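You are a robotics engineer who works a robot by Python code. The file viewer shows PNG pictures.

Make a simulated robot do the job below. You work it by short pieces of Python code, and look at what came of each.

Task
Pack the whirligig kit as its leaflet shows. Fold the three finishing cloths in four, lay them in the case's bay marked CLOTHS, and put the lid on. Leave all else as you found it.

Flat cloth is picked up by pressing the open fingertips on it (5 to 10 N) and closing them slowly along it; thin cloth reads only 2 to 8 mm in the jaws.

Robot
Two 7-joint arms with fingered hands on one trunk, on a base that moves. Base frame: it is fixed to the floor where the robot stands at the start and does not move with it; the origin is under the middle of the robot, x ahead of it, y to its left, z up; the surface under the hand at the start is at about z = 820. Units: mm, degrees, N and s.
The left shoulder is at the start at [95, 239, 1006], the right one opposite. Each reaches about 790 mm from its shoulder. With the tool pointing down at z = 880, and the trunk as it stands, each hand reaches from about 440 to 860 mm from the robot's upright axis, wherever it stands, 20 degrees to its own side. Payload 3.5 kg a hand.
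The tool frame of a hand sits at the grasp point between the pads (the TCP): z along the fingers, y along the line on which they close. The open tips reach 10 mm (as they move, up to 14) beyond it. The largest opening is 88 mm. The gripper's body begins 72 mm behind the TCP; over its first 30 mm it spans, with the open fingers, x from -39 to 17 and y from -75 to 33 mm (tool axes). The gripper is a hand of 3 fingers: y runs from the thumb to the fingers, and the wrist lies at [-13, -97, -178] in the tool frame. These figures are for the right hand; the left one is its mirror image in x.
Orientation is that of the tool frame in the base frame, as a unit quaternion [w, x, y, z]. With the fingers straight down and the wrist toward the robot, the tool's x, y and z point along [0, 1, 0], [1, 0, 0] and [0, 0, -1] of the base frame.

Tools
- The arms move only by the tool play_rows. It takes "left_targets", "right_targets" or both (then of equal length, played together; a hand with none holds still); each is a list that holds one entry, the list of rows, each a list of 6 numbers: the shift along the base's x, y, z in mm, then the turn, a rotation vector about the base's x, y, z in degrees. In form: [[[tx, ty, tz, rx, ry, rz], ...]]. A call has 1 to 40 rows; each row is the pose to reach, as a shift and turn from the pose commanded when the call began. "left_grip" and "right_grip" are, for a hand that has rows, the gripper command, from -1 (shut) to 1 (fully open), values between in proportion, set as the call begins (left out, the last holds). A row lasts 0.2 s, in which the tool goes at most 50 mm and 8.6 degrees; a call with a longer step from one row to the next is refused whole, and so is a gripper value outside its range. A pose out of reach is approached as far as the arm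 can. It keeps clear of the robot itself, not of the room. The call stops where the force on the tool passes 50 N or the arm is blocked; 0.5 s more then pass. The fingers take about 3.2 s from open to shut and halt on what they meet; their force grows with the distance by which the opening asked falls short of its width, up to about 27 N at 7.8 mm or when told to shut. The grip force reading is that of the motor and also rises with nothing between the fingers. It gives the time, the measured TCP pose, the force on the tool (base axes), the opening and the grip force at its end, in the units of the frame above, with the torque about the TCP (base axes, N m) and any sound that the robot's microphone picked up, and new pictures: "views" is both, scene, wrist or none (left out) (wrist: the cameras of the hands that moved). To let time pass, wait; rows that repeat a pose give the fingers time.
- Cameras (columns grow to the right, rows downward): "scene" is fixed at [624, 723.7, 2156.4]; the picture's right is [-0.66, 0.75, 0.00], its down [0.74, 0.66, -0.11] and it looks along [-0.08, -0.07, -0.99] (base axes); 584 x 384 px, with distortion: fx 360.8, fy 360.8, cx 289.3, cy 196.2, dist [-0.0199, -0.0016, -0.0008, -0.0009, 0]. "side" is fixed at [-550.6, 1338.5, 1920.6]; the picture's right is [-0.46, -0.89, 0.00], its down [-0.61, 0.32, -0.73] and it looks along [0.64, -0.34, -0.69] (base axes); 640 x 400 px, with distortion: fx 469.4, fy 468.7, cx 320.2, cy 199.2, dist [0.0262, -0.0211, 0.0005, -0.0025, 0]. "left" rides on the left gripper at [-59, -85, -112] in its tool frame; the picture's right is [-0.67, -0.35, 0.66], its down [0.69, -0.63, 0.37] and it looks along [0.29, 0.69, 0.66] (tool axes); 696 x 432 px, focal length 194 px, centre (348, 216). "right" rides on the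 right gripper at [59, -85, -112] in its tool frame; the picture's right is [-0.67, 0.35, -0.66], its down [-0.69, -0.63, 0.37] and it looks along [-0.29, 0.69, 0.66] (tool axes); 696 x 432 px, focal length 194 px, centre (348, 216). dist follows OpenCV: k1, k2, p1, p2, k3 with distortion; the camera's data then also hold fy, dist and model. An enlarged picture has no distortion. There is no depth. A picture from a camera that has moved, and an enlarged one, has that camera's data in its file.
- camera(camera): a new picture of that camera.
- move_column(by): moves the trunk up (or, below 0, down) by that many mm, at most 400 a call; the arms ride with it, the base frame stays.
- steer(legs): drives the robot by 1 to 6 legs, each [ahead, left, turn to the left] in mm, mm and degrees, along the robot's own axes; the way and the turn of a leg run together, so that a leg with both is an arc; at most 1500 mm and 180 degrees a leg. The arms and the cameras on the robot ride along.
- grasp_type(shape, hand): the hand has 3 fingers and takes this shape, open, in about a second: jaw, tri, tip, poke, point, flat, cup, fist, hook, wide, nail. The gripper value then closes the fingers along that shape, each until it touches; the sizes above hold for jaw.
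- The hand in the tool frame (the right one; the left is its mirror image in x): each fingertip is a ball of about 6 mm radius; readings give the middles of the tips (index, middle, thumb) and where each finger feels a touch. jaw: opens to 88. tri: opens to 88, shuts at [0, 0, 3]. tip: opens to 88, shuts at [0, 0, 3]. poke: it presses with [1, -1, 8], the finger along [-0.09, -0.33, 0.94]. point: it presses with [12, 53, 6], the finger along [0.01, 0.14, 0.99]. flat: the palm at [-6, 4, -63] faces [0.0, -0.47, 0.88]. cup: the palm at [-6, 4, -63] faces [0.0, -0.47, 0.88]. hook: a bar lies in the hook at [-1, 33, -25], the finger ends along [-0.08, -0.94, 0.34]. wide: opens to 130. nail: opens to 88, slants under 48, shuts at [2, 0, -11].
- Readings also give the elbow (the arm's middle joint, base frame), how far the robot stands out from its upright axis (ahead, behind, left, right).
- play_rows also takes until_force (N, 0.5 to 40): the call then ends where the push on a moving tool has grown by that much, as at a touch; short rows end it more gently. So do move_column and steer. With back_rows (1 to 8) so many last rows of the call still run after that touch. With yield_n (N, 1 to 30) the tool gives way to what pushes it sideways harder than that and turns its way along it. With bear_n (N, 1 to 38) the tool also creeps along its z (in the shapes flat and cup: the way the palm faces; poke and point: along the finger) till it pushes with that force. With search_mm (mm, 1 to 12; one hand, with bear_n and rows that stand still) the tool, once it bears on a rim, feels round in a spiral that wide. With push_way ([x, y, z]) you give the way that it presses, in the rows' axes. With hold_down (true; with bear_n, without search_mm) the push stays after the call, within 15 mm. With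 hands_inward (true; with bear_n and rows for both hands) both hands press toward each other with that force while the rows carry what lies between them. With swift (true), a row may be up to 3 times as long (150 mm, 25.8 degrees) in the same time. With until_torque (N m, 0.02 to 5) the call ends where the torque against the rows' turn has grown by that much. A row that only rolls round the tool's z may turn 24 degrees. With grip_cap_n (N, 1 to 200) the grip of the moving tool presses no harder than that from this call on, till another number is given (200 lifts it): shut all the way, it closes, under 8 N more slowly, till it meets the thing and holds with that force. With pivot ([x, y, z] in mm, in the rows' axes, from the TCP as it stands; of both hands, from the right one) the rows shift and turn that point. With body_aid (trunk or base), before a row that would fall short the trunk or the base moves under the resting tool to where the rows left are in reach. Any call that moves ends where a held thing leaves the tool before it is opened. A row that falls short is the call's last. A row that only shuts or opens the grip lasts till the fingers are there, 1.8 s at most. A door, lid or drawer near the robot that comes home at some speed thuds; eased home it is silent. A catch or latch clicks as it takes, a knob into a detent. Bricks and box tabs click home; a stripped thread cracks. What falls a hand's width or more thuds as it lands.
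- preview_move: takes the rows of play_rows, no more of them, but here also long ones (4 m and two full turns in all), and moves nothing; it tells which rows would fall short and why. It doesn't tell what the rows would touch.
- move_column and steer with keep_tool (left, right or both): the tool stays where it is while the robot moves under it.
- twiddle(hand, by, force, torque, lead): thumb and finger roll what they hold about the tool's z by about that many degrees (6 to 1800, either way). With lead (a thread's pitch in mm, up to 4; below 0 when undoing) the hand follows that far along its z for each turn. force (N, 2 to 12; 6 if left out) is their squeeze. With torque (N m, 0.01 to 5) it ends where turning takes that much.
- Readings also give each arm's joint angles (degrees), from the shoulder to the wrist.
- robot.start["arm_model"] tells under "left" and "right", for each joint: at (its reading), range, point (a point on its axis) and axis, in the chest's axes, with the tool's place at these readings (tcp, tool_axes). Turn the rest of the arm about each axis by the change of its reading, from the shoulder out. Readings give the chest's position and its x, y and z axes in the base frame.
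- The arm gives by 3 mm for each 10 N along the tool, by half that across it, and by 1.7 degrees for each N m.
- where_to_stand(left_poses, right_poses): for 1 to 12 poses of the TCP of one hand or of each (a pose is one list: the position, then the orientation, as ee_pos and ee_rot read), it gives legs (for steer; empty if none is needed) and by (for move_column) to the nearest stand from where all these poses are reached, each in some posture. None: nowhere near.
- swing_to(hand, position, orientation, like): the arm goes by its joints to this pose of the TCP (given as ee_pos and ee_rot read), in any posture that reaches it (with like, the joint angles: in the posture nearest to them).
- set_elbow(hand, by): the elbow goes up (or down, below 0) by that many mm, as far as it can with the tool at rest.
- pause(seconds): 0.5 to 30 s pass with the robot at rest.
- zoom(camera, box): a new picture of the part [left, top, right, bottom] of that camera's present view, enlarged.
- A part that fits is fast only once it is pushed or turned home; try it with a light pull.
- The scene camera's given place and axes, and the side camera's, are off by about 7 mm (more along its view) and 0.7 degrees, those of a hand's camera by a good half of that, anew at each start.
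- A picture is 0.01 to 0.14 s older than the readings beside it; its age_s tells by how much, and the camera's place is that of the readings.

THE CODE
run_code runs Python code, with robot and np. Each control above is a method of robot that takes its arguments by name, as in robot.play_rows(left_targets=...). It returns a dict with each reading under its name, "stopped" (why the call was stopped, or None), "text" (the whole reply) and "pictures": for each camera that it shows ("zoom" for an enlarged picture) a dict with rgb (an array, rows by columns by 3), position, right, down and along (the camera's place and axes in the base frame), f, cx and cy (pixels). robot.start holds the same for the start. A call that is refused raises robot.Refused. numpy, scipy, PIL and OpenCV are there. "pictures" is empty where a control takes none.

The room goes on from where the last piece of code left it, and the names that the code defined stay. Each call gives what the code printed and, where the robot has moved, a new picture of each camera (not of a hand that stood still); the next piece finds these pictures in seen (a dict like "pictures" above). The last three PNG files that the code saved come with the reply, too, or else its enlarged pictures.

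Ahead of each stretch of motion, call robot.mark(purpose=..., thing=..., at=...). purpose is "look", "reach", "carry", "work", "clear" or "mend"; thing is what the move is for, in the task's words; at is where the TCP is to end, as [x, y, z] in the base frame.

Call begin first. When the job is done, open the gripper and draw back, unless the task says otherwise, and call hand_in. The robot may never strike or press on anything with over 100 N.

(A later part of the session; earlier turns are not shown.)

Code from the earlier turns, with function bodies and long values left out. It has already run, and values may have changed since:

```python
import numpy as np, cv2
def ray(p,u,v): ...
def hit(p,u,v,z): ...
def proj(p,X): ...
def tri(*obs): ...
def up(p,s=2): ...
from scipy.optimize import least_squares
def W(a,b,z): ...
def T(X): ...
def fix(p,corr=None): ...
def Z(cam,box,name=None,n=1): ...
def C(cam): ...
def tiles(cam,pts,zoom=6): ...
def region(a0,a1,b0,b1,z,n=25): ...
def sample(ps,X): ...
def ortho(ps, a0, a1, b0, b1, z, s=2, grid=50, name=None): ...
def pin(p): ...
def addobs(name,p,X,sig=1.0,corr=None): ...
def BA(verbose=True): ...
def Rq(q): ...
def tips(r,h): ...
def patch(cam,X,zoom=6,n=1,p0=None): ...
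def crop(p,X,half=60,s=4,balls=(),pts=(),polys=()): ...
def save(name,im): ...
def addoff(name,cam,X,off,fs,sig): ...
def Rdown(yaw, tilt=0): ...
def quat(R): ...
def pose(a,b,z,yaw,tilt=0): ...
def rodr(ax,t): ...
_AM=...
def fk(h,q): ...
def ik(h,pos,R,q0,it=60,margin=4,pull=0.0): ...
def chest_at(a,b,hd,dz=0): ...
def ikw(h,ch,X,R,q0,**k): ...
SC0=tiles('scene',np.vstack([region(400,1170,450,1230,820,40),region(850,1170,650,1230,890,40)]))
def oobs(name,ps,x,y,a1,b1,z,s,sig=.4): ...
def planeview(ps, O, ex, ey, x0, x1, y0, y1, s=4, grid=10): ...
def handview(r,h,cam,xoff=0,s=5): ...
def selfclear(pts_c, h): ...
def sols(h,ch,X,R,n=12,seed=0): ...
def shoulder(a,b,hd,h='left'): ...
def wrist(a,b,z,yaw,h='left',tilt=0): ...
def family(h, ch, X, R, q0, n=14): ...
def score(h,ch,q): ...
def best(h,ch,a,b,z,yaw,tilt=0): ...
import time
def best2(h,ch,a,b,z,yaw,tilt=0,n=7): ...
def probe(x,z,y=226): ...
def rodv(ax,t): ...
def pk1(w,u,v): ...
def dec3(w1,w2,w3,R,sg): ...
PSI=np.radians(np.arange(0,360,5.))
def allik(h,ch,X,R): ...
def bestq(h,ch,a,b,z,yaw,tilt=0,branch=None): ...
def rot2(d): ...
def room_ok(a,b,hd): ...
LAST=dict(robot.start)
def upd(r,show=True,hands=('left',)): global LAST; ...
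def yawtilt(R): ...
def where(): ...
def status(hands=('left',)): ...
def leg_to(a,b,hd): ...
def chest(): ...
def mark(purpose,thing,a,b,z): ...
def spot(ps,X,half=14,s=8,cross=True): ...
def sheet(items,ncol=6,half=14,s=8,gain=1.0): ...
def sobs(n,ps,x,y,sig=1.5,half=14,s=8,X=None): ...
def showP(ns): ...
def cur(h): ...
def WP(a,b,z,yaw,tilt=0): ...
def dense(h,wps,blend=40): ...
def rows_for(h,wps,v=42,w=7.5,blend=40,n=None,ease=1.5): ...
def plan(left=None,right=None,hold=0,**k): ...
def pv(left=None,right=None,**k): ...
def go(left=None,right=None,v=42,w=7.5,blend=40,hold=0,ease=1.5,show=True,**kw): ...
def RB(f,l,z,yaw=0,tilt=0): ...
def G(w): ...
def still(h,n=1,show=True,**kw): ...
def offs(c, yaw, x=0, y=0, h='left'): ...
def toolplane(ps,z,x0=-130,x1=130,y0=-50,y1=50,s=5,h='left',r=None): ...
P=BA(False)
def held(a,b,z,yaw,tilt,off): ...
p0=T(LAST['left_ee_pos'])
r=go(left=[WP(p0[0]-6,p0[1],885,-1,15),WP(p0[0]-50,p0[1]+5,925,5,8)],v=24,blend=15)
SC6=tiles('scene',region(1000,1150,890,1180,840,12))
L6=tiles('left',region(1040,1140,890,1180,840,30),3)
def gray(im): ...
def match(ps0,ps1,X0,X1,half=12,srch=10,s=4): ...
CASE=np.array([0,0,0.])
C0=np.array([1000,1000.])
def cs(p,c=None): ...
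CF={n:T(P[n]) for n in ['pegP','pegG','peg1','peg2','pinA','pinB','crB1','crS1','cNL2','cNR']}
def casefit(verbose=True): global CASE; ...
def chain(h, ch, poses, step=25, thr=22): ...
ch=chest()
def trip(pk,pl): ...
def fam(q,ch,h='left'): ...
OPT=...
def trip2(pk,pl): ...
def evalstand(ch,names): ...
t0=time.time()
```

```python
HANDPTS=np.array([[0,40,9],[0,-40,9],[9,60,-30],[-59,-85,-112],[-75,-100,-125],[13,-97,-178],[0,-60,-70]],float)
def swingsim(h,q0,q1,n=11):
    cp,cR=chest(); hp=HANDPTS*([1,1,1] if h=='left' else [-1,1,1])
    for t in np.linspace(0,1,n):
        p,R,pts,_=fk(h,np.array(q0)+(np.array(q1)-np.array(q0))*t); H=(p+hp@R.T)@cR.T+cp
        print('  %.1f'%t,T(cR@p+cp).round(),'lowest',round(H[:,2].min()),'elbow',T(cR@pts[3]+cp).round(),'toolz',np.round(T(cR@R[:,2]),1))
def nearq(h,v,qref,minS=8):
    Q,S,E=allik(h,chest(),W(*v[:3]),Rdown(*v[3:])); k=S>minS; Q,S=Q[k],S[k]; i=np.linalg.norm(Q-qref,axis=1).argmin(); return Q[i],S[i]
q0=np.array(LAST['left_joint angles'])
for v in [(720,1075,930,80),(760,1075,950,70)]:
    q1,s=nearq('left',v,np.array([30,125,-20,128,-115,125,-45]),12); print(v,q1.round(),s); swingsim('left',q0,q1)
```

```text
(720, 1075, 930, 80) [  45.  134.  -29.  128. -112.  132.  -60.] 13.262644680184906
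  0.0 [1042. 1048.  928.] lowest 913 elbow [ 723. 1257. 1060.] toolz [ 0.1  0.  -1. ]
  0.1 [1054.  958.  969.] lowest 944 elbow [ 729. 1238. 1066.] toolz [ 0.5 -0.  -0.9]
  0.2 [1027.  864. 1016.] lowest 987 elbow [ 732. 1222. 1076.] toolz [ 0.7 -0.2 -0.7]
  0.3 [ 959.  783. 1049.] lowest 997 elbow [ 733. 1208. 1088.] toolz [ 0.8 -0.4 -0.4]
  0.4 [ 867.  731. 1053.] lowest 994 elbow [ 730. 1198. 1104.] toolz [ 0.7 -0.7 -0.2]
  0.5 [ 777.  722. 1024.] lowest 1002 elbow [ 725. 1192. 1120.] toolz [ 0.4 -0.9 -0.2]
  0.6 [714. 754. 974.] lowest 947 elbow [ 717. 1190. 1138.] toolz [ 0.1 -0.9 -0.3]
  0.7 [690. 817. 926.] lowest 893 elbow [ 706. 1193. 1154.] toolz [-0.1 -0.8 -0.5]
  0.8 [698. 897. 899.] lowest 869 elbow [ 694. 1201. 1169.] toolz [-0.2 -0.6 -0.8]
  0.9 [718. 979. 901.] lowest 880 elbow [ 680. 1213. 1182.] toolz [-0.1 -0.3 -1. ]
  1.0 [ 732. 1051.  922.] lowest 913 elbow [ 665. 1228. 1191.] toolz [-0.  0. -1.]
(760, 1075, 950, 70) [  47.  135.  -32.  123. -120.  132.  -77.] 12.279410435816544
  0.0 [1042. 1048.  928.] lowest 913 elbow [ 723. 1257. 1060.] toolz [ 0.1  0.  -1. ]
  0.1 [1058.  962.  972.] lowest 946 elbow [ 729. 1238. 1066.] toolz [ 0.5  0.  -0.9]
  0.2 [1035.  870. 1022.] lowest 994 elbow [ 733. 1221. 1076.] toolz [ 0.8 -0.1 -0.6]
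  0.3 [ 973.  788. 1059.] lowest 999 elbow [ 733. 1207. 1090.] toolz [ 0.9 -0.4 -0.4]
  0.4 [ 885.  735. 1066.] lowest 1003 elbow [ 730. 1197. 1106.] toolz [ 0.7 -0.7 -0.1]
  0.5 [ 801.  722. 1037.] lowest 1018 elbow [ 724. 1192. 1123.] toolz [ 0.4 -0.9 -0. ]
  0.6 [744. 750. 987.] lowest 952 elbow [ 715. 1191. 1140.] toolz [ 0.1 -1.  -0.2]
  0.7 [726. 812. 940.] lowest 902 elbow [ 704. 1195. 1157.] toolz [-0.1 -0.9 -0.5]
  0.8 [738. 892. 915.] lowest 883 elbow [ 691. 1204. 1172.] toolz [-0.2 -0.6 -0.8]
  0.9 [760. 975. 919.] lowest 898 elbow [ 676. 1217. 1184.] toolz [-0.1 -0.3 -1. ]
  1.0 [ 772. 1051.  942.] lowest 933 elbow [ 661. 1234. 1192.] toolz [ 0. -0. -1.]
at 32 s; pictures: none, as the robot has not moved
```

```python
def rodN(ax,t):
    K=np.zeros(ax.shape[:-1]+(3,3)); K[...,0,1]=-ax[...,2];K[...,0,2]=ax[...,1];K[...,1,0]=ax[...,2];K[...,1,2]=-ax[...,0];K[...,2,0]=-ax[...,1];K[...,2,1]=ax[...,0]
    t=t[...,None,None]; return np.eye(3)+np.sin(t)*K+(1-np.cos(t))*(K@K)
def allik(h,ch,X,R):
    m=_AM[h]; cp,cR=ch; Rm=cR.T@R.as_matrix(); wr=cR.T@(X-cp)+Rm@m['woff']; Q=[];S=[];E=[]
    Sc=m['pt'][0]+m['ax'][0]*((m['pt'][1]-m['pt'][0])@m['ax'][0]); d0=np.linalg.norm(wr-Sc)
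    if d0>612 or d0<215: return np.zeros((0,7)),np.zeros(0),np.zeros((0,3))
    u=m['pt'][3]-m['pt'][1]
    for s1 in(1,-1):
        sh=np.tile(Sc,(len(PSI),1))
        for it in range(4):
            w=wr-sh; d=np.linalg.norm(w,axis=1); w=w/d[:,None]
            e=np.interp(-d,-m['ds'],m['es']); R4=rodv(m['ax'][3],np.radians(e-m['at'][3]))
            v=u+R4@(m['pt'][5]-m['pt'][3]); v/=np.linalg.norm(v,axis=1)[:,None]
            n0=u-(v@u)[:,None]*v; n0/=np.linalg.norm(n0,axis=1)[:,None]
            r1=np.cross(w,[0,0,1.]); r1/=np.linalg.norm(r1,axis=1)[:,None]; n1=np.cos(PSI)[:,None]*r1+np.sin(PSI)[:,None]*np.cross(w,r1)
            Rs=np.stack([w,n1,np.cross(w,n1)],2)@np.stack([v,n0,np.cross(v,n0)],1)
            a,ok1=dec3(*m['ax'][:3],Rs,s1); sh0=sh; sh=m['pt'][0]+rodv(m['ax'][0],a[:,0])@(m['pt'][1]-m['pt'][0])
        ok1&=(d<m['ds'][0])&(d>m['ds'][-1])&(np.linalg.norm(sh-sh0,axis=1)<2)
        Rw=np.swapaxes(Rs@R4,1,2)@Rm@m['R'].T; el=sh+Rs@u
        seg=el[:,None]+(wr-el)[:,None]*np.linspace(0,1,5)[:,None]
        cl=np.linalg.norm(np.maximum(np.abs(seg-[0,0,-40])-[100,171,170],0),axis=2).min(1)-45; elw=el@cR.T+cp
        for s2 in(1,-1):
            b,ok2=dec3(*m['ax'][4:],Rw,s2)
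            q=np.degrees(np.hstack([a,np.zeros((len(a),1)),b]))+m['at']; q[:,3]=e; q=(q+180)%360-180
            mg=np.minimum(q-m['rng'][:,0],m['rng'][:,1]-q); mg[:,3]=np.minimum((e-25)*1.5,(144-e)*2)
            sc=np.minimum(np.minimum(mg.min(1),(elw[:,2]-885)/2),cl/2); k=ok1&ok2&(mg.min(1)>-99)
            Q.append(q[k]);S.append(sc[k]);E.append(elw[k])
    return np.vstack(Q),np.concatenate(S),np.vstack(E)
ch=chest()
q1,s=nearq('left',(720,1075,930,80),np.array([30,125,-20,128,-115,125,-45]),5); print(q1,T(ch[1]@fk('left',q1)[0]+ch[0]))
for nm,pk,pl in [('blue',(707,1075,87),(1040,1087,0)),('jar60',(630,890,60),(1040,942,0)),('jar0',(630,890,0),(1040,942,0)),('jar-45',(630,890,-45),(1040,942,0)),('jar-120',(630,890,-120),(1040,942,0))]:
    print(nm)
    for o in chain('left',ch,trip(pk,pl)): print('   ',*o)
print('now',evalstand(ch,OPT))
for st in [(95,1230,-90),(95,1160,-90),(70,1200,-75),(118,1160,-75),(100,1100,-60),(100,1050,-60),(127,1020,-45),(100,1050,-50),(100,1150,-45),(60,1100,-60),(118,1020,-75),(60,1000,-60),(60,900,-45)]:
    print(st,evalstand(chest_at(*st),OPT))
```

```text
[  51.3  140.   -36.1  132.8 -108.4  128.3  -61.2] [ 720.  1074.9  930.1]
blue
    15 [  37.  130.  -37.  137. -105.  110.  -34.] [  83.  121.  -92.   81. -108.   52. -139.]
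    13 [ 144.    9.  132.  137. -132.  -44.   89.] [ 95.  43. 101.  81. -33. -85. -18.]
jar60
    6 [ -60.  141.   78.  118. -124.  136.  -43.] [ -42.  128.   26.   64.  -95.   53. -131.]
jar0
    8 [ -56.  132.   75.  140. -147.  122.  -78.] [ -42.  128.   26.   64.  -95.   53. -131.]
jar-45
jar-120
    27 [-39. 101.  53. 131. 125. -50. -12.] [ 39.  89. -11.  71.  83. -90.  84.]
    16 [ 40. 125. -37. 135. 144. -31. -36.] [ 39.  89. -11.  71.  83. -90.  84.]
    16 [ 142.  122. -131.  136.  120.  -52.  -12.] [ 39.  89. -11.  71.  83. -90.  84.]
    16 [142.   5. 131. 136.  55. 118. -21.] [ 99.  31.  96.  73.  91.  77. 137.]
    16 [ 142.    5.  131.  136.  -45. -118. -121.] [ 99.  31.  96.  73. -46. -77.   1.]
now {'prop': {'+o': (8, -20), '-o': (21, -175)}, 'spin': {'-o': (34, -170), '-i': (10, -170), '+i': (10, -170)}, 'knob': {'-o': (18, -45), '+o': (16, 30)}, 'w1': {'+o': (18, 60), '-i': (11, 60), '+i': (11, 60)}, 'w2': {}, 'green': {'+o': (5, 120)}}
(95, 1230, -90) {'prop': {'+o': (8, 5), '-i': (17, -175), '-o': (8, -175), '+i': (17, -175)}, 'spin': {'-i': (25, 10), '+i': (6, -170), '-o': (5, -170)}, 'knob': {'-o': (39, -45), '-i': (37, -45), '+i': (37, -45), '+o': (11, 30)}, 'w1': {'-i': (43, 60), '+i': (36, -60), '-o': (22, 0), '+o': (9, -60)}, 'w2': {'+i': (27, -120), '-i': (19, -120), '+o': (16, -120)}, 'green': {'-i': (19, 120)}}
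(95, 1160, -90) {'prop': {'+o': (12, 30), '-i': (24, -175), '+i': (24, -175), '-o': (5, -175)}, 'spin': {'-i': (23, -170), '+i': (23, -170), '-o': (17, -170)}, 'knob': {'-o': (32, -45), '-i': (32, 30), '+i': (31, -45), '+o': (17, 30)}, 'w1': {'-i': (38, 60), '+i': (36, -60), '-o': (19, -60), '+o': (18, -60)}, 'w2': {'+i': (23, -120), '+o': (14, -120), '-i': (12, -120)}, 'green': {}}
(70, 1200, -75) {'prop': {}, 'spin': {'-i': (17, 10), '-o': (17, 10)}, 'knob': {'-o': (39, -45), '+i': (27, -45), '-i': (27, -45), '+o': (11, 30)}, 'w1': {'-i': (38, -60), '+i': (38, -60), '-o': (33, 0), '+o': (23, 60)}, 'w2': {'+i': (24, -120), '-i': (23, -120), '+o': (15, -120)}, 'green': {'+o': (19, 120), '-i': (20, 120), '+i': (16, 120)}}
(118, 1160, -75) {'prop': {'-i': (15, -175), '+i': (15, -175), '-o': (12, -175)}, 'spin': {'-i': (24, -170), '-o': (30, -170), '+i': (24, -170)}, 'knob': {'-o': (39, -45), '-i': (21, -45), '+i': (21, -45), '+o': (11, 30)}, 'w1': {'-i': (32, 60), '+i': (26, -60), '-o': (25, -60), '+o': (18, 60)}, 'w2': {'+i': (10, -120), '-i': (9, -120), '+o': (5, -120)}, 'green': {'+o': (7, 120)}}
(100, 1100, -60) {'prop': {'+o': (22, 30), '-o': (12, -175)}, 'spin': {'-o': (21, -170), '+o': (8, 10), '-i': (19, -170), '+i': (19, -170)}, 'knob': {'-o': (41, -45), '-i': (11, -45), '+i': (11, -45), '+o': (23, 30)}, 'w1': {'-o': (33, -60), '-i': (30, -60), '+i': (30, -60), '+o': (23, 60)}, 'w2': {'+i': (13, -120), '+o': (12, -120), '-i': (11, -120)}, 'green': {'+o': (21, 120)}}
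(100, 1050, -60) {'prop': {'+o': (8, 30), '-o': (10, -175)}, 'spin': {'-o': (23, -170), '+o': (10, -170), '-i': (13, -170), '+i': (13, -170)}, 'knob': {'-o': (29, -45), '+i': (15, -45), '-i': (15, -45), '+o': (17, 30)}, 'w1': {'-i': (31, -60), '+i': (31, -60), '-o': (29, -60), '+o': (22, 60)}, 'w2': {'+i': (23, -120), '+o': (18, -120), '-i': (8, -120)}, 'green': {}}
(127, 1020, -45) {'prop': {'+o': (26, 5), '-o': (13, -175)}, 'spin': {'-o': (30, -170), '+o': (8, 10)}, 'knob': {'-o': (31, -45), '+o': (27, 30)}, 'w1': {'-o': (31, -60), '-i': (22, -60), '+i': (22, -60), '+o': (14, 60)}, 'w2': {'+o': (11, -120), '+i': (9, -120), '-i': (6, -120)}, 'green': {'+o': (12, 120)}}
(100, 1050, -50) {'prop': {'+o': (26, 30), '-o': (11, -175)}, 'spin': {'-o': (23, -170), '+o': (5, 10), '-i': (12, -170), '+i': (12, -170)}, 'knob': {'-o': (41, -45), '-i': (6, -45), '+i': (6, -45), '+o': (26, 30)}, 'w1': {'-o': (39, -60), '-i': (31, -60), '+i': (31, -60), '+o': (14, 0)}, 'w2': {'+i': (16, -120), '+o': (15, -120), '-i': (14, -120)}, 'green': {'+o': (15, 120)}}
(100, 1150, -45) {'prop': {}, 'spin': {}, 'knob': {'-o': (42, -45)}, 'w1': {'-o': (49, -60), '-i': (19, -60), '+i': (19, -60), '+o': (27, 60)}, 'w2': {'-o': (12, -120), '-i': (10, -120), '+i': (10, -120), '+o': (17, 120)}, 'green': {'+o': (23, 60), '-o': (17, -120)}}
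(60, 1100, -60) {'prop': {'+o': (7, 5), '-i': (9, -175), '+i': (9, -175), '-o': (8, -175)}, 'spin': {'-o': (19, 10), '-i': (7, 10)}, 'knob': {'-o': (42, -45), '-i': (16, -45), '+i': (16, -45), '+o': (24, 30)}, 'w1': {'-i': (36, -60), '+i': (36, -60), '-o': (36, -60), '+o': (17, 0)}, 'w2': {'+i': (29, -120), '+o': (18, -120), '-i': (17, -120)}, 'green': {'+o': (23, 120), '-i': (11, 120), '+i': (10, 120)}}
(118, 1020, -75) {'prop': {'-i': (17, -175), '+i': (17, -175)}, 'spin': {'-i': (17, -170), '+i': (17, -170), '-o': (15, -170), '+o': (6, -170)}, 'knob': {'-o': (6, -45), '-i': (16, 30), '+o': (14, 30), '+i': (9, 30)}, 'w1': {'-i': (36, -60), '+i': (36, -60), '+o': (18, -60), '-o': (18, -60)}, 'w2': {'+i': (21, -120), '+o': (9, -120), '-i': (19, -60), '-o': (7, -60)}, 'green': {}}
(60, 1000, -60) {'prop': {'-i': (10, -175), '+i': (10, -175)}, 'spin': {'-o': (14, -170), '-i': (14, -170), '+i': (14, -170), '+o': (9, -170)}, 'knob': {'-o': (36, -45), '-i': (23, -45), '+i': (23, -45), '+o': (13, 30)}, 'w1': {'-i': (36, -60), '+i': (36, -60), '-o': (28, -60), '+o': (22, -60)}, 'w2': {'+i': (29, -120), '+o': (19, -120), '-i': (21, -60), '-o': (14, -60)}, 'green': {}}
(60, 900, -45) {'prop': {'+o': (9, 30)}, 'spin': {}, 'knob': {'-o': (30, -45), '+i': (18, -45), '-i': (18, -45), '+o': (20, 30)}, 'w1': {'-o': (36, -60), '-i': (33, -60), '+i': (33, -60), '+o': (28, -60)}, 'w2': {'+i': (32, -60), '+o': (20, -120), '-i': (32, -60), '-o': (17, -60)}, 'green': {}}
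at 32 s; pictures: none, as the robot has not moved
```

```python
bN=(T(P['blueN1'])+T(P['blueN2']))/2; bF=(T(P['blueF1'])+T(P['blueF2']))/2; u=(bN-bF)[:2]; u/=np.linalg.norm(u); bcen=(bN+bF)[:2]/2
blyaw=np.degrees(np.arctan2(u[1],u[0]))-90; blyaw=blyaw-360 if blyaw>0 else blyaw; gb=bcen+5.7*u; print(bcen,blyaw,gb)
seq=[(1044,1046,924,5),(900,1060,925,-80),(780,1075,920,-180),(715,1075,905,blyaw),(gb[0],gb[1],843,blyaw)]
for o in chain('left',chest(),seq): print(*o)
wps=[WP(*v) for v in seq[1:]]
pv(left=wps,w=8.2); pv(left=wps[:-1],w=8.2)
save('a.png',np.zeros((8,8,3),np.uint8))
```

```text
[ 712.4 1075. ] -272.97069338025653 [ 706.7 1075.3]
13 [ 72.  49.  66.  76. 106. 121. 130.] [ 145.    8.  131.  137.   23.   46. -114.]
13 [135.  51. 118.  76.  59.  48. 139.] [ 145.    8.  131.  137.   23.   46. -114.]
37 rows: left hand would fall short: row 17, 18, 19, 20, 21, 22, 23, 24, 25, 26, 27, 28, 29, 30, 31, 32, 33, 34, 35, 36, 37 (row 17: joint 5 at its end (1 is at the shoulder); short by 6.0 mm and 5.0 degrees; another posture of the arm reaches the last pose; with body_aid the robot looks for a place from which the rows are in reach)
36 rows: left hand would fall short: row 17, 18, 19, 20, 21, 22, 23, 24, 25, 26, 27, 28, 29, 30, 31, 32, 33, 34, 35, 36 (row 17: joint 5 at its end (1 is at the shoulder); short by 7.0 mm and 5.0 degrees; another posture of the arm reaches the last pose; with body_aid the robot looks for a place from which the rows are in reach)
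at 32 s; pictures: scene, side, a.png
```

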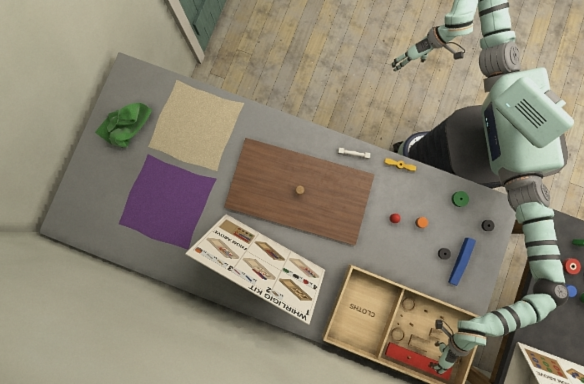

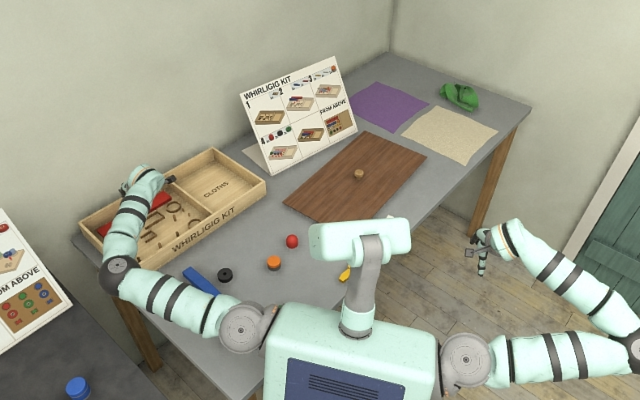

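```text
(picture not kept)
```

```python
blyaw+=360
pv(left=[WP(715,1075,915,blyaw),WP(gb[0],gb[1],843,blyaw)])
pv(left=[WP(1030,1150,990,80),WP(715,1075,915,blyaw),WP(gb[0],gb[1],843,blyaw)])
ch=chest(); q0=np.array(LAST['left_joint angles'])
for v,qr in [((760,1075,940,87),[140,10,125,125,-110,-65,70]),((900,1080,960,70),[110,30,100,90,-60,-90,40]),((1000,1080,980,40),[90,45,90,65,-20,-110,20])]:
    q1,s=nearq('left',v,np.array(qr),10); print(v,q1.round(),s); swingsim('left',q0,q1,9)
for o in chain('left',ch,[(900,1080,960,70),(715,1075,915,87),(gb[0],gb[1],843,87)]): print(*o)
save('a.png',np.zeros((8,8,3),np.uint8))
```

```text
14 rows: every row is in reach
21 rows: every row is in reach
(760, 1075, 940, 87) [ 137.    7.  105.  124. -124.  -73.   81.] 29.846018296327145
  0.0 [1042. 1048.  928.] lowest 913 elbow [ 723. 1257. 1060.] toolz [ 0.1  0.  -1. ]
  0.1 [1076. 1070. 1055.] lowest 1027 elbow [ 722. 1274. 1005.] toolz [ 0.5 -0.2 -0.8]
  0.2 [1078. 1148. 1142.] lowest 1111 elbow [ 728. 1250.  940.] toolz [ 0.8 -0.2 -0.5]
  0.4 [1056. 1245. 1151.] lowest 1127 elbow [ 735. 1184.  887.] toolz [ 0.9 -0.1 -0.3]
  0.5 [1021. 1306. 1082.] lowest 1068 elbow [ 732. 1087.  869.] toolz [ 0.9  0.1 -0.3]
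  0.6 [ 975. 1293.  982.] lowest 975 elbow [711. 980. 894.] toolz [ 0.8  0.2 -0.6]
  0.8 [ 914. 1218.  910.] lowest 900 elbow [664. 889. 959.] toolz [ 0.6  0.1 -0.8]
  0.9 [ 838. 1130.  898.] lowest 887 elbow [ 591.  836. 1049.] toolz [ 0.3 -0.  -1. ]
  1.0 [ 760. 1075.  940.] lowest 931 elbow [ 497.  831. 1139.] toolz [-0.  0. -1.]
(900, 1080, 960, 70) [108.  25.  83.  98. -83. -97.  59.] 47.82012488106582
  0.0 [1042. 1048.  928.] lowest 913 elbow [ 723. 1257. 1060.] toolz [ 0.1  0.  -1. ]
  0.1 [1078. 1081. 1018.] lowest 993 elbow [ 722. 1272. 1017.] toolz [ 0.4 -0.1 -0.9]
  0.2 [1093. 1139. 1077.] lowest 1046 elbow [ 727. 1261.  964.] toolz [ 0.7 -0.1 -0.7]
  0.4 [1092. 1202. 1091.] lowest 1060 elbow [ 734. 1221.  915.] toolz [ 0.8  0.  -0.7]
  0.5 [1078. 1244. 1063.] lowest 1035 elbow [ 738. 1155.  883.] toolz [ 0.8  0.1 -0.7]
  0.6 [1052. 1248. 1011.] lowest 988 elbow [ 734. 1072.  877.] toolz [ 0.6  0.1 -0.7]
  0.8 [1015. 1210.  963.] lowest 945 elbow [717. 985. 901.] toolz [ 0.5  0.1 -0.9]
  0.9 [ 964. 1146.  942.] lowest 929 elbow [682. 909. 954.] toolz [ 0.2  0.  -1. ]
  1.0 [ 900. 1080.  960.] lowest 951 elbow [ 629.  856. 1026.] toolz [ 0. -0. -1.]
(1000, 1080, 980, 40) [  94.   42.   71.   80.  -42. -111.   43.] 52.57672260952285
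  0.0 [1042. 1048.  928.] lowest 913 elbow [ 723. 1257. 1060.] toolz [ 0.1  0.  -1. ]
  0.1 [1074. 1080. 1002.] lowest 979 elbow [ 724. 1268. 1027.] toolz [ 0.4 -0.  -0.9]
  0.2 [1093. 1128. 1049.] lowest 1021 elbow [ 729. 1261.  986.] toolz [ 0.5 -0.  -0.9]
  0.4 [1099. 1175. 1064.] lowest 1034 elbow [ 736. 1235.  947.] toolz [ 0.6  0.  -0.8]
  0.5 [1097. 1207. 1050.] lowest 1021 elbow [ 744. 1189.  918.] toolz [ 0.6  0.1 -0.8]
  0.6 [1087. 1212. 1019.] lowest 993 elbow [ 748. 1128.  904.] toolz [ 0.5  0.1 -0.9]
  0.8 [1069. 1187.  987.] lowest 967 elbow [ 745. 1059.  912.] toolz [ 0.4  0.1 -0.9]
  0.9 [1041. 1139.  971.] lowest 956 elbow [732. 990. 941.] toolz [ 0.2  0.  -1. ]
  1.0 [1000. 1080.  980.] lowest 971 elbow [705. 930. 990.] toolz [ 0. -0. -1.]
15 [  62.  123.  -47.   96. -148.  145. -110.] [  39.  131.  -37.  137. -104.  111.  -35.]
13 [108.  25.  83.  98. -83. -97.  59.] [ 148.   11.  134.  137. -141.  -43.   95.]
13 [ 150.   34.  119.   97.   -5.   58. -126.] [ 148.   11.  134.  137.   17.   43. -107.]
10 [ 150.   34.  119.   97. -154.  -58.   85.] [ 148.   11.  134.  137. -141.  -43.   95.]
3 [  75.  121.  -57.   97.  150. -153. -168.] [  39.  131.  -37.  137.  148. -111. -143.]
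at 32 s; pictures: scene, side, a.png
```

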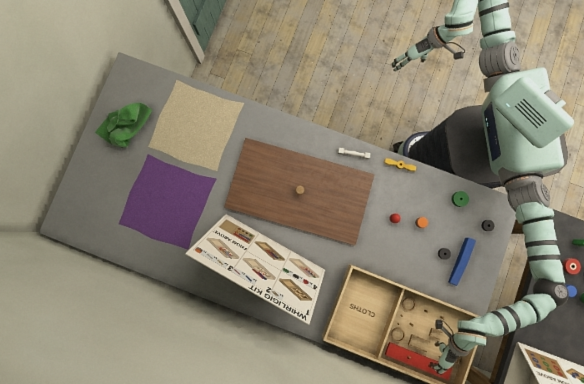

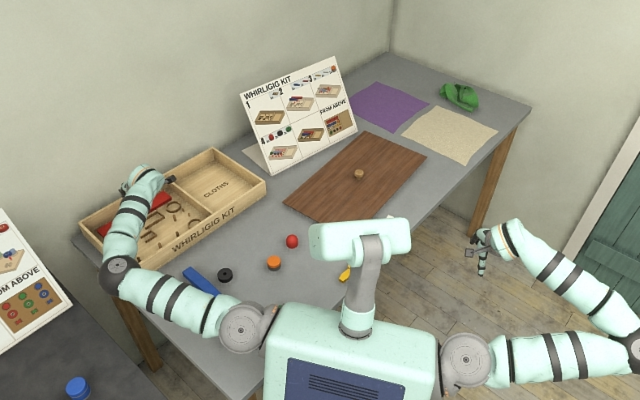

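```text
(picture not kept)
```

```python
def route(h,ch,poses,q0,step=20,thr=30,minm=3):
    seq=[]
    for p,q in zip(poses[:-1],poses[1:]):
        p=np.array(p,float);q=np.array(q,float); n=int(max(np.linalg.norm((q-p)[:3])/step,abs(q[3]-p[3])/4,1)); seq+=[p+(q-p)*t for t in np.arange(n)/n]
    seq.append(np.array(poses[-1],float)); m=_AM[h]; prev=np.array([q0],float); cost=np.zeros(1); back=[]; L=[]
    for v in seq:
        Q,S,E=allik(h,ch,W(*v[:3]),Rdown(*v[3:])); mg=np.minimum(Q-m['rng'][:,0],m['rng'][:,1]-Q).min(1); k=mg>minm; Q,E,mg=Q[k],E[k],mg[k]
        if len(Q)==0: print('no posture at',v); return
        D=np.abs(Q[:,None]-prev[None]); M=np.where(D.max(2)<thr,(D**2).sum(2)+cost[None],1e12); j=M.argmin(1); cost=M.min(1)+300/mg; prev=Q; back.append(j); L.append((Q,E))
        if cost.min()>1e11: print('breaks at',v); return
    i=cost.argmin(); out=[]
    for k in range(len(L)-1,-1,-1): out.append((seq[k],L[k][0][i],T(L[k][1][i]))); i=back[k][i]
    return out[::-1]
def showroute(o,k=3):
    if o:
        for v,q,e in o[::k]+[o[-1]]: print('  ',v.round(),q.round(),e.round())
        print('  lowest elbow',round(min(e[2] for v,q,e in o)))
c0=(1044,1046,924,5)
showroute(route('left',chest(),[c0,(715,1075,915,87),(707,1075,843,87)],q0))
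showroute(route('left',chest(),[c0,(1000,1120,1020,87),(800,1080,980,87),(715,1075,915,87),(707,1075,843,87)],q0))
```

```text
[1044. 1046.  924.    5.] [ -6.  98.  35.  71.  93. -94.  80.] [ 735. 1236. 1043.]
   [ 995. 1050.  923.   17.] [  46.   56.   48.   89.   61. -157.   92.] [ 736. 1103.  874.]
   [ 945. 1055.  921.   30.] [  61.   40.   56.  101.   27. -159.   79.] [ 703. 1003.  856.]
   [ 896. 1059.  920.   42.] [  72.   28.   61.  111.  -11. -143.   61.] [664. 934. 864.]
   [ 847. 1063.  919.   54.] [  73.   23.   59.  118.  -21. -148.   69.] [641. 917. 856.]
   [ 797. 1068.  917.   66.] [  73.   18.   57.  124.  -30. -152.   76.] [619. 902. 851.]
   [ 748. 1072.  916.   79.] [  74.   13.   55.  130.  -40. -155.   83.] [598. 890. 848.]
   [ 712. 1075.  891.   87.] [  72.    7.   56.  135.  -44. -156.   90.] [567. 888. 828.]
   [ 707. 1075.  843.   87.] [  66.   -1.   59.  138.  -38. -155.   97.] [529. 902. 795.]
  lowest elbow 795
   [1044. 1046.  924.    5.] [-14. 100.  38.  71.  95. -90.  80.] [ 733. 1236. 1055.]
   [1037. 1057.  938.   17.] [  21.   87.   30.   73.   84. -122.   96.] [ 748. 1210.  988.]
   [1031. 1068.  953.   30.] [  43.   73.   35.   73.   71. -150.  107.] [ 756. 1146.  942.]
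   [1024. 1079.  967.   42.] [  60.   64.   43.   71.   45. -158.  105.] [ 754. 1078.  936.]
   [1018. 1090.  982.   54.] [  71.   60.   47.   67.   19. -154.  101.] [ 751. 1038.  954.]
   [1011. 1102.  996.   66.] [  82.   58.   53.   61.   -8. -146.   99.] [ 746. 1009.  984.]
   [1004. 1113. 1010.   79.] [  92.   58.   59.   54.  -30. -141.  103.] [ 741.  994. 1021.]
   [ 980. 1116. 1016.   87.] [  97.   54.   64.   58.  -44. -140.  105.] [ 731.  973. 1030.]
   [ 920. 1104. 1004.   87.] [  94.   42.   66.   81.  -51. -138.   93.] [702. 926. 993.]
   [ 860. 1092.  992.   87.] [  93.   31.   65.   98.  -58. -136.   84.] [667. 890. 968.]
   [ 800. 1080.  980.   87.] [  93.   21.   64.  112.  -67. -133.   76.] [625. 860. 951.]
   [ 749. 1077.  941.   87.] [  91.   10.   65.  126.  -72. -127.   72.] [576. 842. 921.]
   [ 712. 1075.  891.   87.] [  87.   -2.   69.  136.  -73. -122.   72.] [522. 837. 888.]
   [ 707. 1075.  843.   87.] [  83.   -8.   75.  138.  -67. -120.   77.] [492. 846. 860.]
  lowest elbow 860
at 32 s; pictures: none, as the robot has not moved
```

```python
mark('reach','blue body',gb[0],gb[1],843)
w1_=[WP(1035,1070,1000,22),WP(990,1115,1025,blyaw)]
pv(left=w1_+[WP(800,1080,985,blyaw),WP(gb[0],gb[1],905,blyaw),WP(gb[0],gb[1],843,blyaw)])
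r=go(left=w1_,left_grip=G(44))
```

```text
21 rows: every row is in reach
t 35.7 stopped: None base [ 194.1 1118.8  -63.3] chest z 1007.8
  left [ 990.3 1114.2 1025.4] yaw/tilt/roll (np.float64(87.2), 0.2, 0.1) F [-1.1 -1.1  0.4] w 43.4 gf 0.0 q [ -23  125   29   41  153 -156  174] elbow [ 721. 1146. 1138.]
  >> [] {"left joints allow a turn about the tool's z of": [170.0, 0.0]}
at 36 s; pictures: scene, left, side
```

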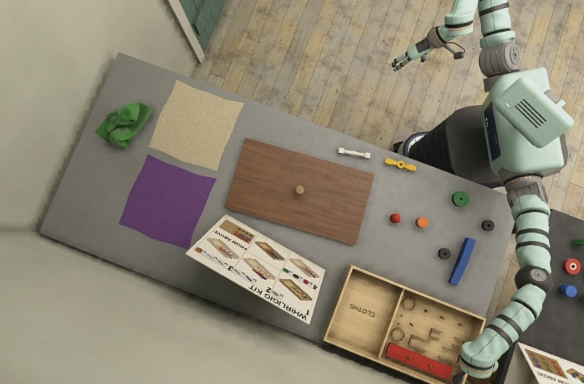

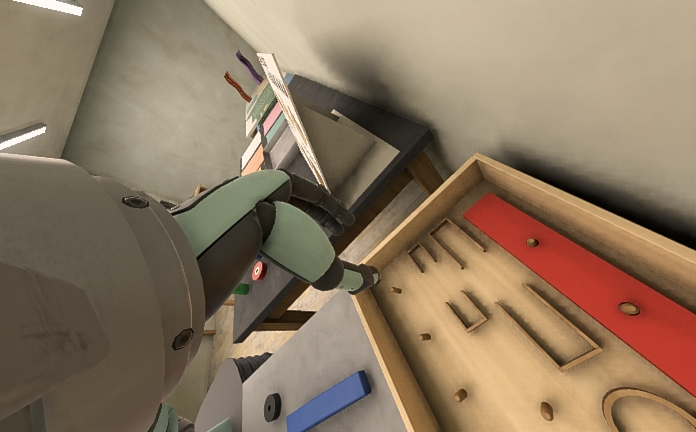

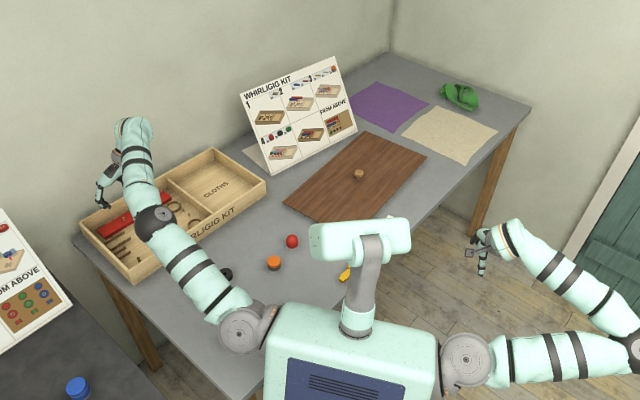

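```python
pv(left=[WP(800,1080,985,blyaw),WP(gb[0],gb[1],905,blyaw),WP(gb[0],gb[1],843,blyaw)])
pv(left=[WP(gb[0],gb[1],905,blyaw),WP(gb[0],gb[1],843,blyaw)])
pv(left=[WP(900,1100,1000,blyaw)]); pv(left=[WP(800,1080,985,blyaw)])
q0=np.array(LAST['left_joint angles'])
for v in [(990,1114,1025,87),(850,1090,990,87)]:
    Q,S,E=allik('left',chest(),W(*v[:3]),Rdown(v[3])); print(v)
    for q_,s_,e_ in list(zip(Q,S,E))[::3]:
        if q_[5]<0 and s_>-12: print('  ',q_.round(),round(s_),T(e_).round())
save('a.png',np.zeros((8,8,3),np.uint8))
```

```text
11 rows: left hand would fall short: row 4, 5, 6, 7, 8, 9, 10, 11 (row 4: joint 2, 5, 7 at its end (1 is at the shoulder); short by 10.0 mm and 0.0 degrees; another posture of the arm reaches the last pose; with body_aid the robot looks for a place from which the rows are in reach)
11 rows: left hand would fall short: row 5, 6, 7, 8, 9, 10, 11 (row 5: joint 2, 7 at its end (1 is at the shoulder); short by 27.0 mm and 0.0 degrees; another posture of the arm reaches the last pose; with body_aid the robot looks for a place from which the rows are in reach)
4 rows: every row is in reach
7 rows: left hand would fall short: row 5, 6, 7 (row 5: joint 2, 5, 7 at its end (1 is at the shoulder); short by 31.0 mm and 0.0 degrees; another posture of the arm reaches the last pose; with body_aid the robot looks for a place from which the rows are in reach)
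(990, 1114, 1025, 87)
   [ 111.   53.   78.   52.  -76. -122.  100.] 40 [ 717.  963. 1082.]
   [ 104.   55.   69.   52.  -56. -133.  104.] 31 [ 728.  973. 1059.]
   [  97.   58.   60.   51.  -34. -146.  113.] 18 [ 738.  990. 1039.]
   [  90.   62.   50.   51.   -2. -166.  131.] -2 [ 747. 1011. 1024.]
   [ 164.   72.  150.   50.  172. -110.  138.] -8 [ 692. 1082. 1212.]
   [ 152.   62.  131.   51. -165. -101.  122.] -1 [ 685. 1030. 1206.]
   [ 146.   59.  122.   51. -151.  -99.  115.] 13 [ 685. 1005. 1193.]
   [ 139.   56.  112.   52. -136. -100.  108.] 28 [ 688.  985. 1174.]
   [ 131.   54.  103.   52. -121. -103.  103.] 39 [ 694.  970. 1152.]
   [ 124.   53.   94.   52. -105. -109.  100.] 40 [ 701.  961. 1126.]
   [ 116.   53.   84.   52.  -88. -116.   99.] 40 [ 711.  960. 1099.]
   [ -71.  157. -108.   38.  -59. -134.  116.] -10 [ 712. 1017. 1082.]
   [ -77.  156. -119.   39.  -38. -144.  122.] -11 [ 718. 1025. 1068.]
   [ -26.  125.   32.   39.  152. -154.  172.] 0 [ 722. 1142. 1136.]
   [ -19.  130.   12.   40.  156. -142.  162.] 8 [ 714. 1133. 1150.]
   [ -18.  135.   -3.   40.  163. -133.  154.] 1 [ 707. 1120. 1162.]
   [ -20.  140.  -16.   40.  172. -125.  146.] -8 [ 700. 1103. 1169.]
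   [ -28.  148.  -37.   39. -167. -116.  133.] -3 [ 691. 1068. 1170.]
   [ -34.  152.  -48.   39. -154. -113.  127.] -5 [ 689. 1051. 1164.]
   [ -39.  155.  -58.   39. -141. -113.  122.] -8 [ 690. 1037. 1155.]
   [ -45.  157.  -68.   38. -126. -114.  117.] -10 [ 691. 1025. 1143.]
   [ -52.  158.  -78.   38. -111. -117.  114.] -11 [ 695. 1017. 1128.]
   [ -58.  159.  -88.   38.  -95. -121.  113.] -12 [ 700. 1012. 1113.]
   [ -64.  158.  -98.   38.  -77. -127.  114.] -11 [ 705. 1012. 1097.]
(850, 1090, 990, 87)
   [ 110.   24.   79.  101.  -90. -108.   75.] 47 [ 619.  850. 1040.]
   [ 100.   27.   70.  101.  -73. -123.   78.] 41 [644. 866. 992.]
   [  90.   31.   62.  100.  -52. -143.   86.] 21 [669. 895. 953.]
   [ 164.   35.  123.  100. -168.  -74.  117.] -4 [ 565.  965. 1269.]
   [ 154.   30.  115.  101. -153.  -73.  103.] 11 [ 563.  920. 1236.]
   [ 143.   25.  107.  101. -137.  -77.   91.] 27 [ 568.  883. 1194.]
   [ 132.   23.   98.  101. -121.  -84.   82.] 38 [ 580.  859. 1144.]
   [ 121.   22.   89.  101. -105.  -95.   77.] 45 [ 597.  847. 1092.]
   [  37.  139.  -33.   98.  164. -136. -168.] 0 [ 653. 1215. 1209.]
   [  25.  147.  -34.   97.  162. -120.  177.] -5 [ 628. 1183. 1239.]
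   [  16.  156.  -37.   97.  165. -107.  163.] -9 [ 604. 1143. 1259.]
at 36 s; pictures: scene, side, a.png
```

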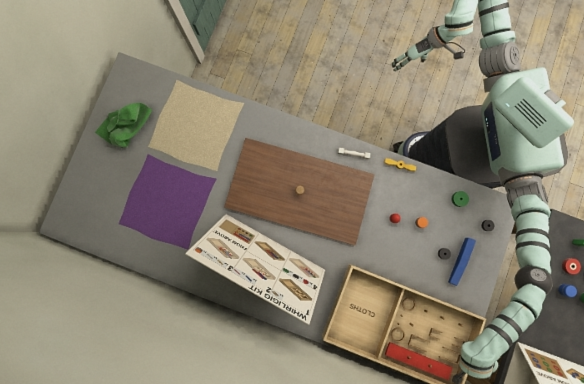

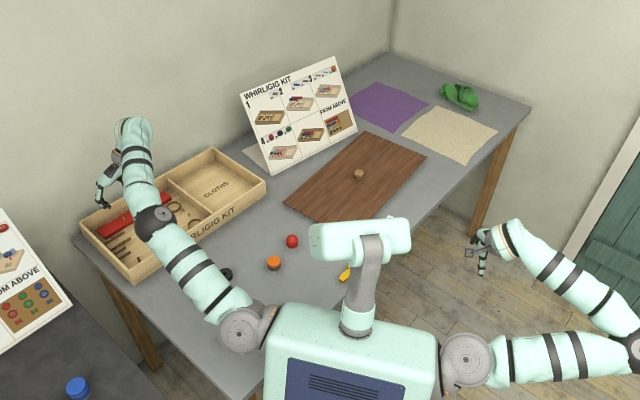

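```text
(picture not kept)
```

```python
for v,qr in [((900,1100,1000,87),[115,35,85,85,-90,-110,80]),((820,1085,975,87),[125,20,95,108,-105,-90,78]),((760,1080,950,87),[130,10,100,122,-115,-80,78])]:
    q1,s=nearq('left',v,np.array(qr),10); print(v,q1.round(),s); swingsim('left',q0,q1,9)
```

```text
(900, 1100, 1000, 87) [ 113.   32.   82.   87.  -91. -107.   81.] 55.33230678835213
  0.0 [ 987. 1115. 1029.] lowest 1020 elbow [ 720. 1145. 1139.] toolz [ 0.  0. -1.]
  0.1 [1020. 1159. 1048.] lowest 1038 elbow [ 726. 1193. 1115.] toolz [ 0.2 -0.1 -1. ]
  0.2 [1051. 1189. 1056.] lowest 1046 elbow [ 737. 1216. 1070.] toolz [ 0.3 -0.1 -0.9]
  0.4 [1073. 1208. 1056.] lowest 1046 elbow [ 749. 1205. 1018.] toolz [ 0.5 -0.2 -0.9]
  0.5 [1080. 1219. 1046.] lowest 1036 elbow [ 759. 1161.  975.] toolz [ 0.6 -0.1 -0.8]
  0.6 [1067. 1214. 1023.] lowest 1012 elbow [ 759. 1092.  955.] toolz [ 0.6 -0.1 -0.8]
  0.8 [1032. 1188.  996.] lowest 984 elbow [ 744. 1011.  964.] toolz [ 0.5 -0.1 -0.9]
  0.9 [ 975. 1145.  983.] lowest 971 elbow [ 709.  934. 1003.] toolz [ 0.3 -0.1 -1. ]
  1.0 [ 900. 1100. 1000.] lowest 991 elbow [ 651.  877. 1064.] toolz [-0.  0. -1.]
(820, 1085, 975, 87) [ 122.   16.   90.  109. -107.  -91.   75.] 39.46186054198307
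  0.0 [ 987. 1115. 1029.] lowest 1020 elbow [ 720. 1145. 1139.] toolz [ 0.  0. -1.]
  0.1 [1023. 1151. 1039.] lowest 1027 elbow [ 728. 1199. 1107.] toolz [ 0.2 -0.1 -1. ]
  0.2 [1058. 1166. 1047.] lowest 1035 elbow [ 740. 1219. 1051.] toolz [ 0.4 -0.2 -0.9]
  0.4 [1082. 1175. 1057.] lowest 1046 elbow [ 752. 1196.  990.] toolz [ 0.6 -0.3 -0.8]
  0.5 [1084. 1186. 1056.] lowest 1045 elbow [ 758. 1133.  945.] toolz [ 0.7 -0.3 -0.7]
  0.6 [1059. 1189. 1030.] lowest 1016 elbow [ 748. 1045.  932.] toolz [ 0.7 -0.2 -0.6]
  0.8 [1004. 1167.  988.] lowest 973 elbow [715. 951. 957.] toolz [ 0.6 -0.1 -0.8]
  0.9 [ 920. 1122.  962.] lowest 948 elbow [ 655.  875. 1014.] toolz [ 0.4 -0.1 -0.9]
  1.0 [ 820. 1085.  975.] lowest 966 elbow [ 570.  833. 1086.] toolz [-0.  0. -1.]
(760, 1080, 950, 87) [ 133.    6.  100.  124. -119.  -77.   76.] 29.469583242724298
  0.0 [ 987. 1115. 1029.] lowest 1020 elbow [ 720. 1145. 1139.] toolz [ 0.  0. -1.]
  0.1 [1025. 1141. 1037.] lowest 1025 elbow [ 729. 1202. 1103.] toolz [ 0.2 -0.1 -1. ]
  0.2 [1063. 1146. 1054.] lowest 1040 elbow [ 742. 1219. 1040.] toolz [ 0.4 -0.3 -0.9]
  0.4 [1085. 1157. 1077.] lowest 1064 elbow [ 754. 1185.  975.] toolz [ 0.7 -0.4 -0.6]
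  0.5 [1081. 1181. 1077.] lowest 1062 elbow [ 756. 1108.  933.] toolz [ 0.8 -0.3 -0.5]
  0.6 [1046. 1193. 1032.] lowest 1013 elbow [ 736. 1006.  933.] toolz [ 0.9 -0.2 -0.5]
  0.8 [ 975. 1163.  967.] lowest 946 elbow [687. 909. 975.] toolz [ 0.7 -0.1 -0.7]
  0.9 [ 871. 1110.  932.] lowest 915 elbow [ 607.  844. 1046.] toolz [ 0.4 -0.1 -0.9]
  1.0 [ 760. 1080.  950.] lowest 941 elbow [ 503.  824. 1121.] toolz [-0.  0. -1.]
at 36 s; pictures: none, as the robot has not moved
```

```python
def swing(h,v,q):
    r=robot.swing_to(hand=h,position=[float(x) for x in W(*v[:3])],orientation=[float(x) for x in quat(Rdown(*v[3:]))],like=[float(x) for x in q]); return upd(r,True,[h])
q1,s=nearq('left',(890,1098,1000,blyaw),np.array([120,30,90,88,-100,-100,80]),10); print(q1)
r=swing('left',(890,1098,1000,blyaw),q1)
pv(left=[WP(730,1077,930,blyaw),WP(gb[0],gb[1],880,blyaw),WP(gb[0],gb[1],843,blyaw)])
if LAST['left_joint angles'][0]>90:
    r=go(left=[WP(725,1077,930,blyaw),WP(gb[0],gb[1],885,blyaw)],v=35)
```

```text
[ 120.2   29.9   88.1   90.1 -102.6  -98.4   80.6]
t 40.6 stopped: None base [ 194.1 1118.7  -63.3] chest z 1009.2
  left [ 889.8 1097.3 1000. ] yaw/tilt/roll (np.float64(87.0), -0.1, 0.0) F [-1.3 -1.3 -1.5] w 43.7 gf 0.1 q [ 122   30   89   91 -104  -97   80] elbow [ 629.  871. 1103.]
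8 rows: every row is in reach
t 44.0 stopped: stopped in row 8 (left hand): the arm was blocked (forearm on something outside); the commanded pose is now the measured one base [ 193.9 1118.7  -63.3] chest z 1009.1
  left [ 724.3 1078.5  921.3] yaw/tilt/roll (np.float64(86.8), -0.2, -0.8) F [-0.9  0.1 -0.2] w 43.7 gf 0.2 q [  87    5   64  133  -71 -128   70] elbow [558. 845. 899.]
  >> [] {"left joints allow a turn about the tool's z of": [30.0, -80.0], 'the left forearm leant on something, up to 33 N': '', 'stops so far': 1, 'stopped in row 8 (left hand)': 'the arm was blocked (forearm on something outside); the commanded pose is now the measured one'}
at 44 s; pictures: scene, left, side
```

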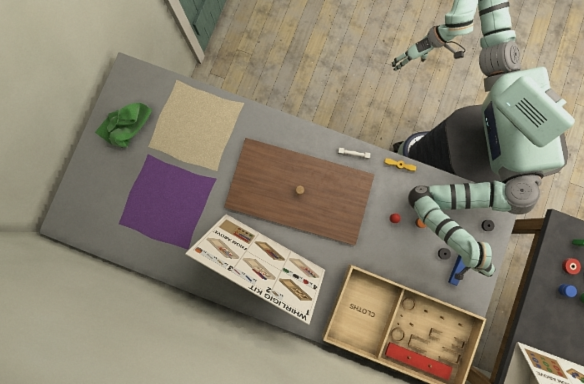

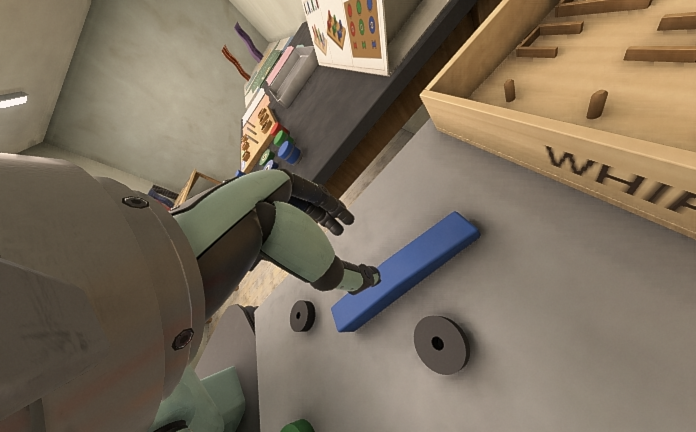

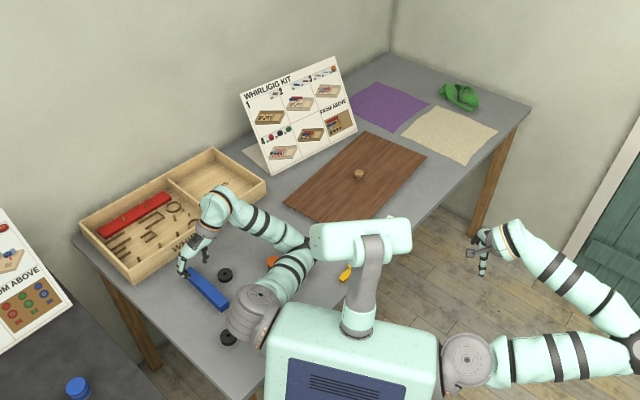

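```python
mark('mend','blue body',724,1078,921)
r=upd(robot.set_elbow(hand='left',by=270))
SC7=tiles('scene',region(420,860,680,1160,830,20)); SD7=tiles('side',region(420,860,680,1160,830,20))
save('a.png',np.hstack([ortho(SC7,420,860,680,1160,832,1.6,20),ortho(SD7,420,860,680,1160,832,1.6,20)]))
```

```text
t 45.2 stopped: None base [ 194.1 1118.8  -63.3] chest z 1009.3
  left [ 724.5 1078.2  921.2] yaw/tilt/roll (np.float64(86.8), -0.2, -0.8) F [-0.9 -0.5  0.4] w 43.7 gf 0.1 q [113  -2  86 134 -98 -93  67] elbow [ 497.  807. 1013.]
at 45 s; pictures: scene, side, a.png
```

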